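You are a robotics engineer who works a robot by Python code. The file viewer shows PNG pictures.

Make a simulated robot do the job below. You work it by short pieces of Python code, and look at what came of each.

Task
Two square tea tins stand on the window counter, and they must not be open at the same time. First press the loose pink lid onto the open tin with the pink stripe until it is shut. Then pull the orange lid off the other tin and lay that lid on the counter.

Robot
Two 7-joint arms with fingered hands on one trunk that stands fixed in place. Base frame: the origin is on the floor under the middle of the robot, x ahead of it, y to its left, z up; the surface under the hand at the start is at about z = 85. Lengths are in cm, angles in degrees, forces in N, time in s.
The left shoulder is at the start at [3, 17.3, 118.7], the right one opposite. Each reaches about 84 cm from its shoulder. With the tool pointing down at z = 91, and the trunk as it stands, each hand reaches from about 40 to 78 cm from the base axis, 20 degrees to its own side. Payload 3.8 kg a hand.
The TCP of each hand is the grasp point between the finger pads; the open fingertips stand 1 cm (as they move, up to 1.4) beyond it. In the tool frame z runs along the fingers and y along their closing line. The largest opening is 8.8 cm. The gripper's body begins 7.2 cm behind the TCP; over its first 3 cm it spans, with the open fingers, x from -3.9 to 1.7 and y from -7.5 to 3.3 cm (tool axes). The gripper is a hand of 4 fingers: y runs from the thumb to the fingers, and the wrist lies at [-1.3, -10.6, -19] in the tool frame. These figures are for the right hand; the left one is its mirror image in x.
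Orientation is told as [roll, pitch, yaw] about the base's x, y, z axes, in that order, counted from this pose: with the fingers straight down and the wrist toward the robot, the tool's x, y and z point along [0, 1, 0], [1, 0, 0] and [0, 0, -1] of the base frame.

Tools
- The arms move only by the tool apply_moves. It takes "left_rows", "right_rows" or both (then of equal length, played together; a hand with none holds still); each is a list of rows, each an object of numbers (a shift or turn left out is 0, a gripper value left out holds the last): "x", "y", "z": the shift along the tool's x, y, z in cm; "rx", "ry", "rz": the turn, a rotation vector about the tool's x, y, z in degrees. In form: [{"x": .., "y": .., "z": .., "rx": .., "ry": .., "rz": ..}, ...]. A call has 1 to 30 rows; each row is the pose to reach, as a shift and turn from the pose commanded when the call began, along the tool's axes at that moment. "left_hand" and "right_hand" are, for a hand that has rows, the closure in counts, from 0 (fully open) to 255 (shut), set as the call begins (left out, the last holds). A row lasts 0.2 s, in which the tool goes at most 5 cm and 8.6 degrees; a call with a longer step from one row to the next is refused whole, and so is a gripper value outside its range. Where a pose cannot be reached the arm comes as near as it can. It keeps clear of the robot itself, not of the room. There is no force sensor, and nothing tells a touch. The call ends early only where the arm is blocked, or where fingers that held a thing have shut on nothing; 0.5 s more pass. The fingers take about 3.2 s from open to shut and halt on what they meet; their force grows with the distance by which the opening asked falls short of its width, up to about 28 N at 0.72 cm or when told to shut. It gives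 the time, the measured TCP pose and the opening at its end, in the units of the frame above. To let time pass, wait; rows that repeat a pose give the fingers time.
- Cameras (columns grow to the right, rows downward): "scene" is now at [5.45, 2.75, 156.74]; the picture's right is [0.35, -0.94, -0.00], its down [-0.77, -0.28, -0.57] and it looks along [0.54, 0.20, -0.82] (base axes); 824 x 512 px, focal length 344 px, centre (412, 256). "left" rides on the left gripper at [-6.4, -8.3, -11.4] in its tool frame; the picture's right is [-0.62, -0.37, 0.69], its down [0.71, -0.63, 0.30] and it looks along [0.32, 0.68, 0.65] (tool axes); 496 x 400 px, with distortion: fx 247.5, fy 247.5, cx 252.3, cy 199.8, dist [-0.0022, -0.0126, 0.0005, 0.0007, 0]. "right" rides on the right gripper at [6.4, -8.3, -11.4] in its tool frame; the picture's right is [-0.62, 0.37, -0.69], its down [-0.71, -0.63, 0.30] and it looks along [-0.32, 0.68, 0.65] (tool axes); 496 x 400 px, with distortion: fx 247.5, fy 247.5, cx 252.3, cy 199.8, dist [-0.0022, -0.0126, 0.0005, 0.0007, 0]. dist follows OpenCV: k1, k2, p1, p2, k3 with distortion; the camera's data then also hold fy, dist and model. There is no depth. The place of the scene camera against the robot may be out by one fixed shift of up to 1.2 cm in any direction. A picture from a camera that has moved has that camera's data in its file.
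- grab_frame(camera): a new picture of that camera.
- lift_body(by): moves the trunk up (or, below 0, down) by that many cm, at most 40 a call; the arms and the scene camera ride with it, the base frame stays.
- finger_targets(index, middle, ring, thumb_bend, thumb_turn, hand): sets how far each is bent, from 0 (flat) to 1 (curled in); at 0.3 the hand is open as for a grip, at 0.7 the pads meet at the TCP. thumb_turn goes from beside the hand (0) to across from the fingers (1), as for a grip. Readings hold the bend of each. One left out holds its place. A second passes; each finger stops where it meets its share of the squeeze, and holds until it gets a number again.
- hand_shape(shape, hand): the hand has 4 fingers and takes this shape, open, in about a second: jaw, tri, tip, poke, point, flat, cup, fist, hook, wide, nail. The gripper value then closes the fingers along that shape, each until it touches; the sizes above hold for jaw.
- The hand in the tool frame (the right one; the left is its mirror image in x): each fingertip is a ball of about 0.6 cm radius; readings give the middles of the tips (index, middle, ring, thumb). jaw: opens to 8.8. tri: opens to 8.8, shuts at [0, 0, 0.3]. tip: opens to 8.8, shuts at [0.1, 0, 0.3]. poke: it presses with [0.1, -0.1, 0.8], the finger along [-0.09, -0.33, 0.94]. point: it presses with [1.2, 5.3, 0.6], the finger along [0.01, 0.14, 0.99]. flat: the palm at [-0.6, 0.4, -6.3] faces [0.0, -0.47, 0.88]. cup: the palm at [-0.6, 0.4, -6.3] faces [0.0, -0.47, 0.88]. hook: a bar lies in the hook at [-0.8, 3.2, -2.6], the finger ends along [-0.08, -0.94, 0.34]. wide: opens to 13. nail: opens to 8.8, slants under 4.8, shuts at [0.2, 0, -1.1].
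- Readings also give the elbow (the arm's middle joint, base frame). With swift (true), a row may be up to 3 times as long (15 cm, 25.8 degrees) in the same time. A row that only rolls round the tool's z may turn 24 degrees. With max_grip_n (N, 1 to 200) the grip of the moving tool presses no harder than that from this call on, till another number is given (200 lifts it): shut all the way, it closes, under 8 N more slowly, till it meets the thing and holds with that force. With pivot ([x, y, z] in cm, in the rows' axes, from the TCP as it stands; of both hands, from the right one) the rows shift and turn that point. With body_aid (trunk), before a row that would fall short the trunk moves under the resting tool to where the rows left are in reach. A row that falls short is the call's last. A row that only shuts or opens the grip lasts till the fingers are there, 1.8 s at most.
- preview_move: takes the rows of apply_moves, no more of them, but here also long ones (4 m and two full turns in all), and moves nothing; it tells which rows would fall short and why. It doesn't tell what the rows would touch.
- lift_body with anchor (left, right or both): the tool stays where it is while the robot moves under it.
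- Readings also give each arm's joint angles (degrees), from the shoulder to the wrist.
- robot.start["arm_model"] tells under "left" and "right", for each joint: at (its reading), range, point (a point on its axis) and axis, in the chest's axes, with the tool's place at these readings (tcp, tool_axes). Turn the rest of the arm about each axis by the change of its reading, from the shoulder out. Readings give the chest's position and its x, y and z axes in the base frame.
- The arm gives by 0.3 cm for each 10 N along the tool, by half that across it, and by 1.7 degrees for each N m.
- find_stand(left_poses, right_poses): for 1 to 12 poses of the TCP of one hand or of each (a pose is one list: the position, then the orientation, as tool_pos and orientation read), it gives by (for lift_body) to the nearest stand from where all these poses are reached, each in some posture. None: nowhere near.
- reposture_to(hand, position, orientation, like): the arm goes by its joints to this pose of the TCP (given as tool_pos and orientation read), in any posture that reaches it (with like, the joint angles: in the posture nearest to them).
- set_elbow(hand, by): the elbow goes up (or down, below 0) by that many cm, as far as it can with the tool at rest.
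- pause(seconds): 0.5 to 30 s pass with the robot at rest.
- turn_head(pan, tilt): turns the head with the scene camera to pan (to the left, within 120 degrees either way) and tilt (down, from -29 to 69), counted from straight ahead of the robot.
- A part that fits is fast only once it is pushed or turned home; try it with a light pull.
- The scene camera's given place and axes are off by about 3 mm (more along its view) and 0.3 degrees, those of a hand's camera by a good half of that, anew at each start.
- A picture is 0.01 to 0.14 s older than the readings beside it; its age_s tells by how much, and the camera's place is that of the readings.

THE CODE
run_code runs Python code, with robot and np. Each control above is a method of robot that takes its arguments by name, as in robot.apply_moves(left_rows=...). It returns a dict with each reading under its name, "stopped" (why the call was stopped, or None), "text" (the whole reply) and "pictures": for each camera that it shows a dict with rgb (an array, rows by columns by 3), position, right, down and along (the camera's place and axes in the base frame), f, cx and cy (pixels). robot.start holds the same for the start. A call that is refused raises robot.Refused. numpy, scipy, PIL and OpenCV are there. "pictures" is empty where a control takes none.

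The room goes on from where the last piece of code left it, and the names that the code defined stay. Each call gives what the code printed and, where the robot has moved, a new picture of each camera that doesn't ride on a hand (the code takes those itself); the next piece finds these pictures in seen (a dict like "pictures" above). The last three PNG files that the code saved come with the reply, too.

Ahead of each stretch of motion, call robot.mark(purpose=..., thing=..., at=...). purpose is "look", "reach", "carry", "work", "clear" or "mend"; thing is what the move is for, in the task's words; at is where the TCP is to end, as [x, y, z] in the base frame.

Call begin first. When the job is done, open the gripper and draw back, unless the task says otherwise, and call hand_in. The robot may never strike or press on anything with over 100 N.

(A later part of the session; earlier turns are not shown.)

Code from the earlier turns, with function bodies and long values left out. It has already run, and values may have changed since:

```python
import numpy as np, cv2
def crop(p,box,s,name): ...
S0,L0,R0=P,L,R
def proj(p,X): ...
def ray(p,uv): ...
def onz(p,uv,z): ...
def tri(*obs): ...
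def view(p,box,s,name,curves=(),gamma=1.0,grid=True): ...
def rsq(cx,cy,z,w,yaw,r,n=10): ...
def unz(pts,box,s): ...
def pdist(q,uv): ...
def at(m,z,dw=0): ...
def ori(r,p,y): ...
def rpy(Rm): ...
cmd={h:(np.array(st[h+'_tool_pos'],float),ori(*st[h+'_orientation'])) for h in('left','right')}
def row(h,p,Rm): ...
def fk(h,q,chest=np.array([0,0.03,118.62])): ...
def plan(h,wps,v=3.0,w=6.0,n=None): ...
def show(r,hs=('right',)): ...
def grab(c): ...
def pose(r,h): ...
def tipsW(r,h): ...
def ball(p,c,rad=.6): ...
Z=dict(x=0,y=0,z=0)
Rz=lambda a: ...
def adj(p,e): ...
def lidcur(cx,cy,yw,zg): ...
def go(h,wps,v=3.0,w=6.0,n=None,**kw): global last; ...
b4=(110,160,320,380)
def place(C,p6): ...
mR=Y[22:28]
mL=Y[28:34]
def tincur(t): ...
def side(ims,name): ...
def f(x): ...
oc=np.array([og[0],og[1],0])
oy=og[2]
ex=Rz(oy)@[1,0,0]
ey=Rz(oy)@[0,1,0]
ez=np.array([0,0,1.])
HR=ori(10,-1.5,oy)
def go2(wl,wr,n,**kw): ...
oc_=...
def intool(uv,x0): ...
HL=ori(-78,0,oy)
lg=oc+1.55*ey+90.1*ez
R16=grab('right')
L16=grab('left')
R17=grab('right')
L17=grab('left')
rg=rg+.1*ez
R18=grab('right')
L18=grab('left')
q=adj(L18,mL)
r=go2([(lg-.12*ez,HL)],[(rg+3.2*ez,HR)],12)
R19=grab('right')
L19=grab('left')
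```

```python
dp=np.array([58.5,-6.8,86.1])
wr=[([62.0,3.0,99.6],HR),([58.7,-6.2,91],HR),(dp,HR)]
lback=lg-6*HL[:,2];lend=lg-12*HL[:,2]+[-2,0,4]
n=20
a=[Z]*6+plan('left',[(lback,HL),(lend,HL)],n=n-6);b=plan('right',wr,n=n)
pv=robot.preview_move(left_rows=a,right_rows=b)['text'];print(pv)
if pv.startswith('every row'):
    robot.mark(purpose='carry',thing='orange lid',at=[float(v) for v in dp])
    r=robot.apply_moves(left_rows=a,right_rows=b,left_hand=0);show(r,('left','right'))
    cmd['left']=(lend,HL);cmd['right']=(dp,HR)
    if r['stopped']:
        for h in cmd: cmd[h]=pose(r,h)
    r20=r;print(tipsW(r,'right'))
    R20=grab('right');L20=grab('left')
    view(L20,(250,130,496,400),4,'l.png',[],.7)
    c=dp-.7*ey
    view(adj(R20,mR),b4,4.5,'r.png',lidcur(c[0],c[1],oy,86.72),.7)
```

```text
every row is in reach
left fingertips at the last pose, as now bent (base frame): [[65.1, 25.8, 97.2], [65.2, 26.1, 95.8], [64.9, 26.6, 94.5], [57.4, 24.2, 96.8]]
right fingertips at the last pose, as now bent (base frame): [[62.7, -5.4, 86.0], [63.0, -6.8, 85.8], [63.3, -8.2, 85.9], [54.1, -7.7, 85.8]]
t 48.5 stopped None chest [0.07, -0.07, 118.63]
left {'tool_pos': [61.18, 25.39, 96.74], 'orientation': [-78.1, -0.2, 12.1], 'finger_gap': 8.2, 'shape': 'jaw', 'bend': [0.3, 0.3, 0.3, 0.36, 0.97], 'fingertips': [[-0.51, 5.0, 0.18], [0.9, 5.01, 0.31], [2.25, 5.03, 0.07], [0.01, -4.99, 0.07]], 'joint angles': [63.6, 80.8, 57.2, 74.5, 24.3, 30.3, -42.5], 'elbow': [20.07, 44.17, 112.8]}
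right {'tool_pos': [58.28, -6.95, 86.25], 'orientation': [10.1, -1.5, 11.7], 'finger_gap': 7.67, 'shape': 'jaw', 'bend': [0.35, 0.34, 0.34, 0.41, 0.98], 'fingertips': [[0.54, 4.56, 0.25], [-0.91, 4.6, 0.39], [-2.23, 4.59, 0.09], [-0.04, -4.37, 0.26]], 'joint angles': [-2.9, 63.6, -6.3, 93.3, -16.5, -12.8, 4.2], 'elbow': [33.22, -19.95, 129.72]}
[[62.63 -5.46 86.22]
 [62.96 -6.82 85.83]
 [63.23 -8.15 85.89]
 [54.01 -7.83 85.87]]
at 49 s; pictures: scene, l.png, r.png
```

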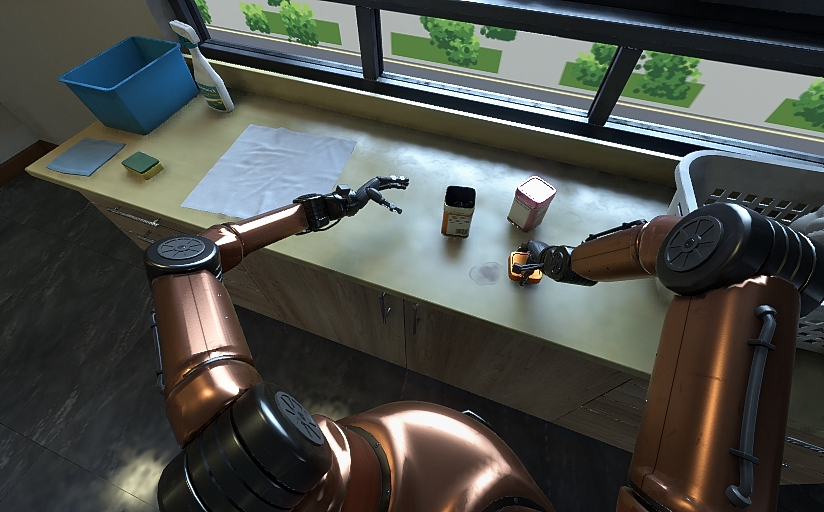

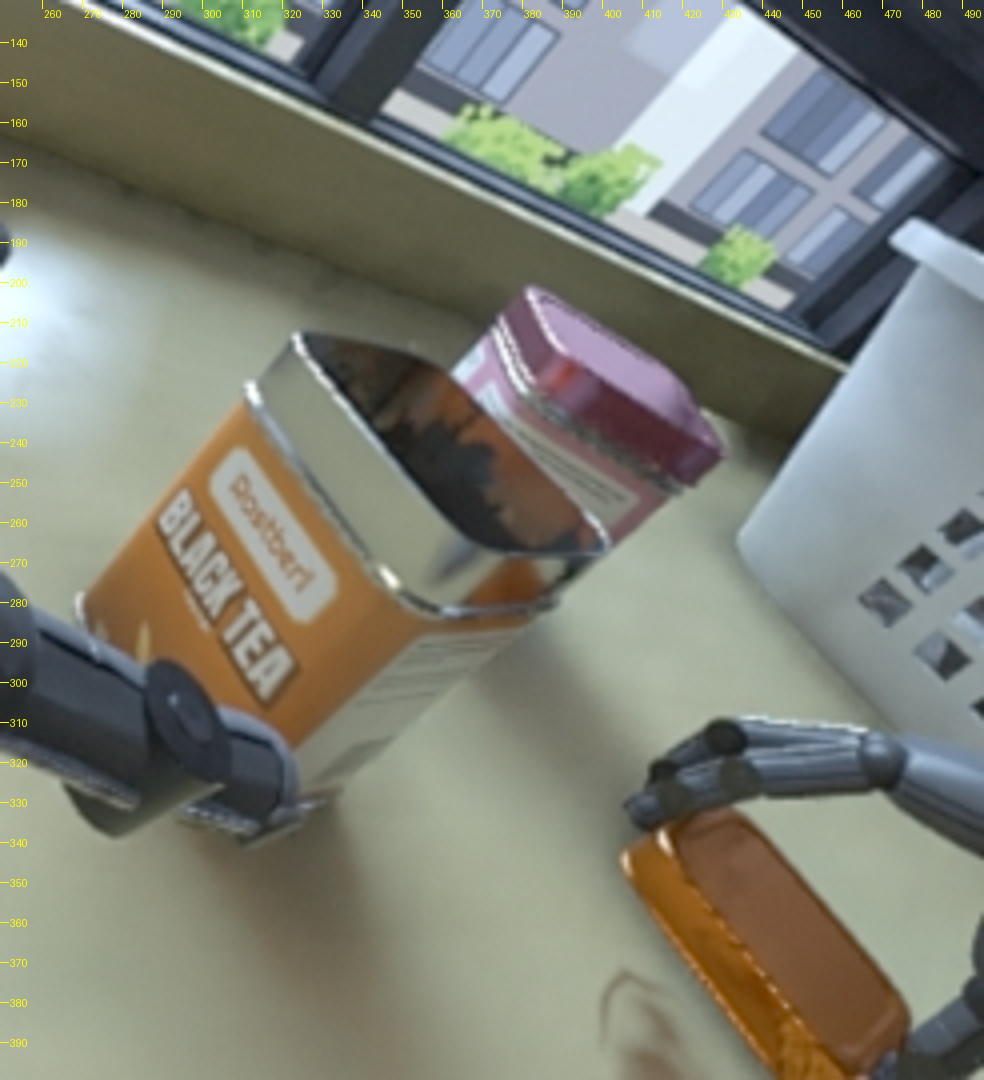

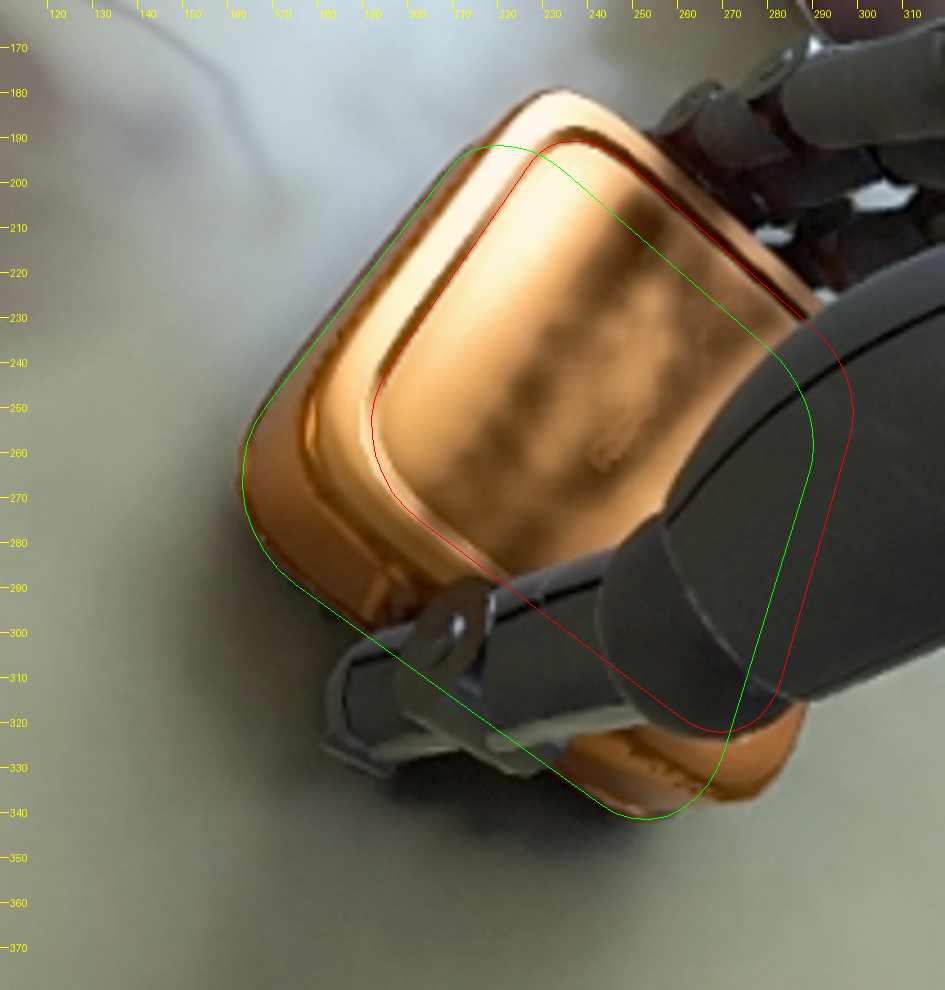

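```python
rend=np.array([53.5,-14,104.])
robot.mark(purpose='clear',thing='orange lid',at=[float(v) for v in rend])
r=robot.apply_moves(right_rows=[Z],right_hand=0);show(r)
r=go('right',[(dp+[-.1,0,4.5],HR),(rend,HR)])
R21=grab('right');L21=grab('left');S21=grab('scene')
side([view(q,(430,165,570,300),5.5,None,[],.7) for q in(S0,S21)],'a.png')
view(R21,(0,0,496,400),2.5,'r.png',[],.7,False)
view(L21,(250,130,496,400),4,'l.png',[],.7)
```

```text
t 50.3 stopped None chest [0.08, -0.07, 118.63]
right {'tool_pos': [58.27, -6.96, 86.27], 'orientation': [10.1, -1.4, 11.8], 'finger_gap': 8.47, 'shape': 'jaw', 'bend': [0.29, 0.31, 0.31, 0.03, 0.97], 'fingertips': [[0.6, 5.16, 0.15], [-0.88, 4.96, 0.47], [-2.22, 4.89, 0.1], [-0.04, -4.91, 0.07]], 'joint angles': [-2.9, 63.5, -6.3, 93.3, -16.5, -12.7, 4.2], 'elbow': [33.28, -20.0, 129.68]}
t 53.2 stopped None chest [0.08, -0.07, 118.63]
right {'tool_pos': [53.56, -14.08, 104.18], 'orientation': [10.1, -1.4, 11.8], 'finger_gap': 8.34, 'shape': 'jaw', 'bend': [0.32, 0.3, 0.3, 0.12, 0.97], 'fingertips': [[0.52, 4.84, 0.23], [-0.88, 4.96, 0.47], [-2.3, 5.01, 0.16], [0.01, -4.98, 0.11]], 'joint angles': [5.7, 30.8, 3.6, 111.2, -19.4, 2.8, 0.8], 'elbow': [22.63, -28.09, 142.55]}
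at 54 s; pictures: scene, a.png, r.png, l.png
```

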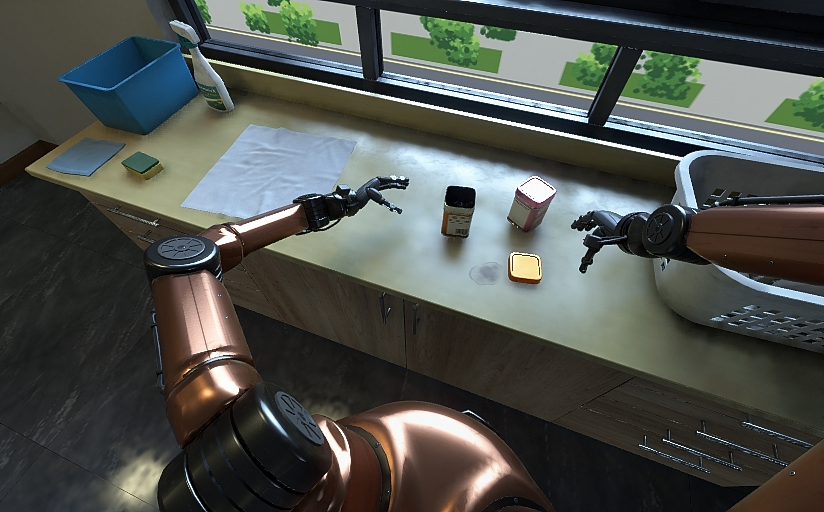

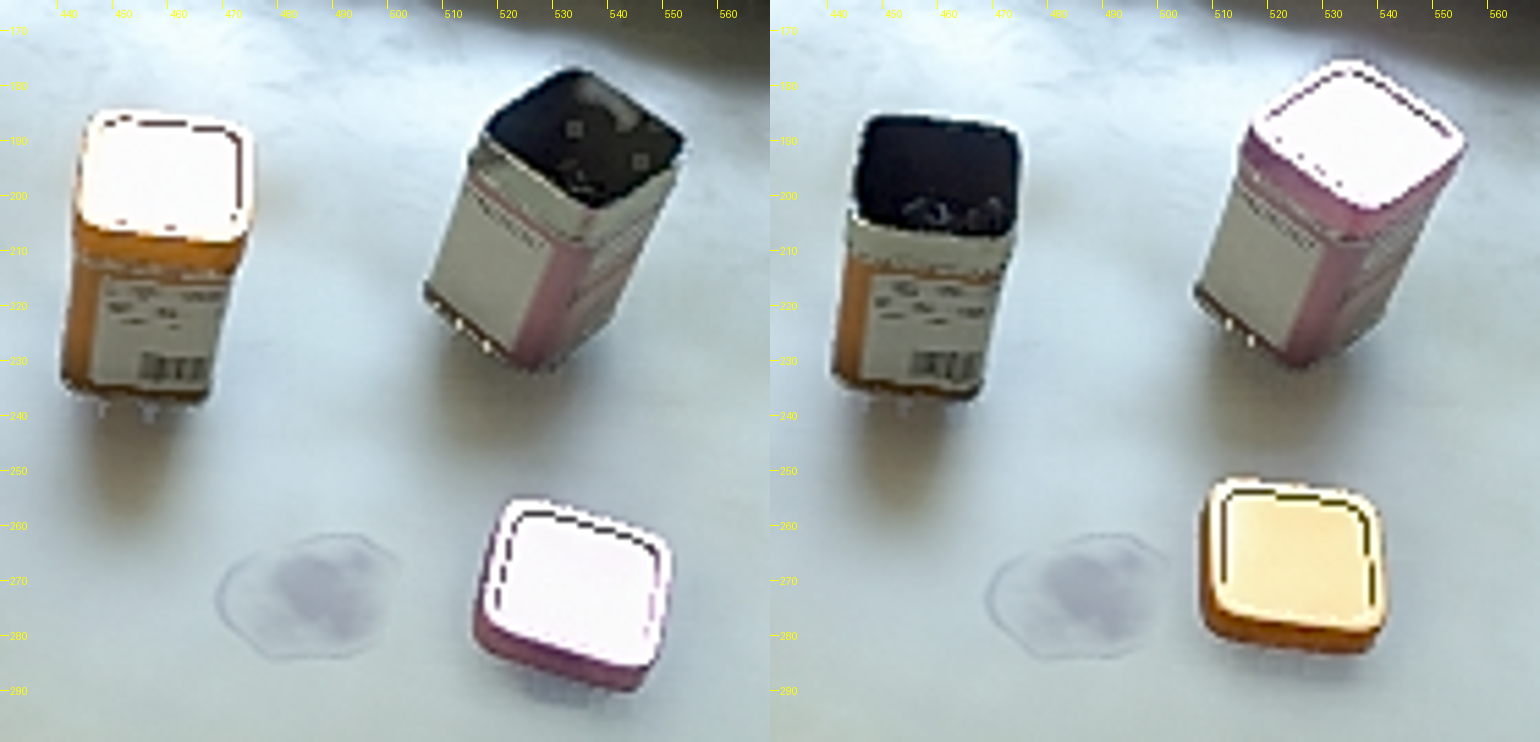

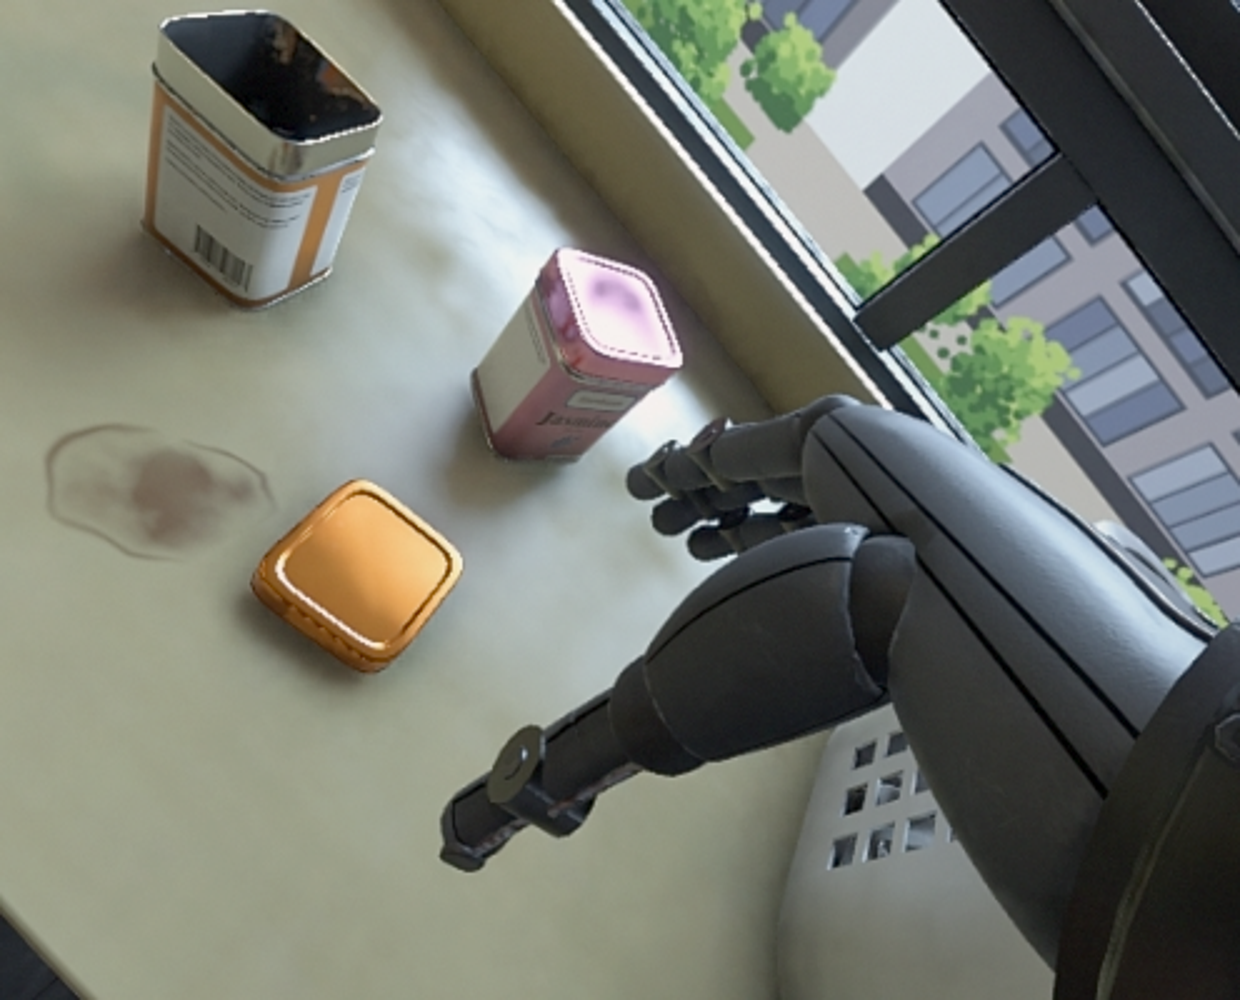

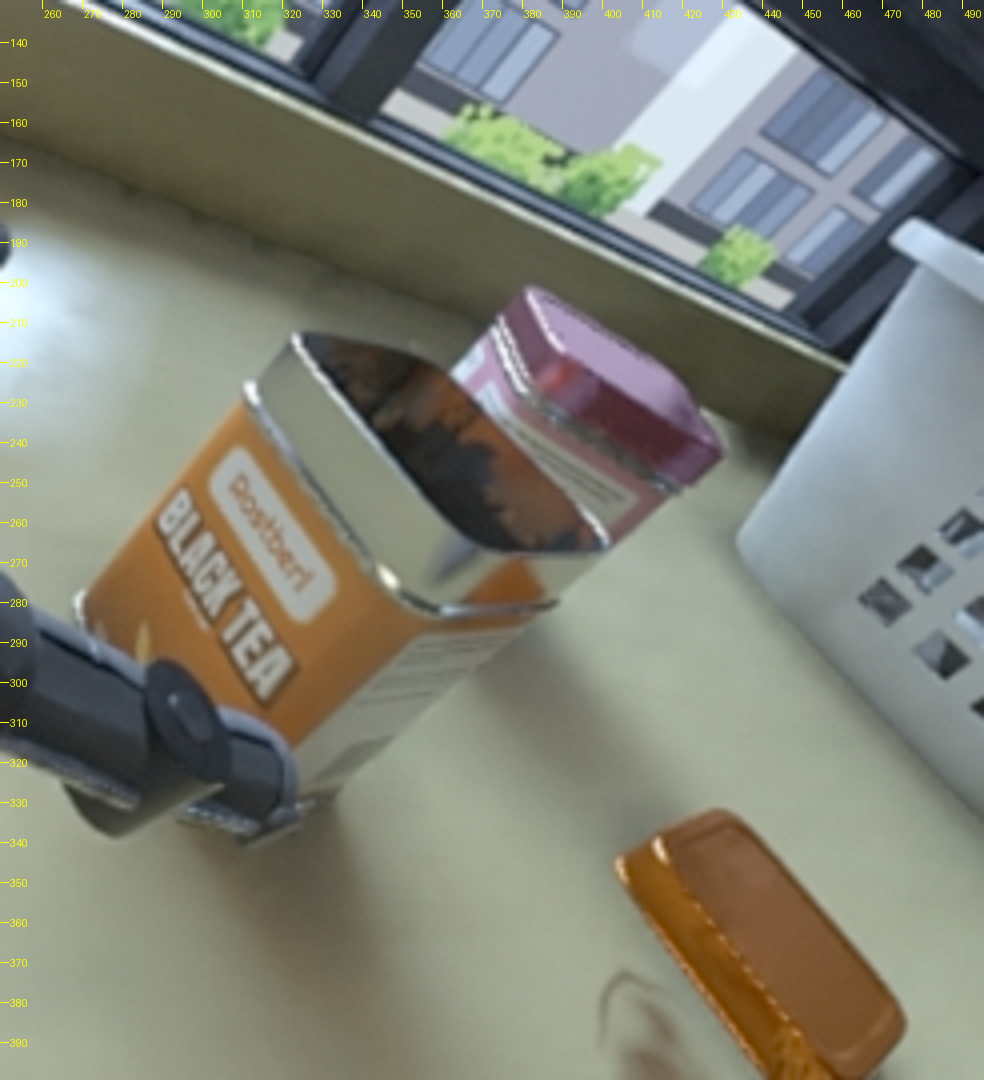

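Request:
hand_in()

```text
Handed in.
```

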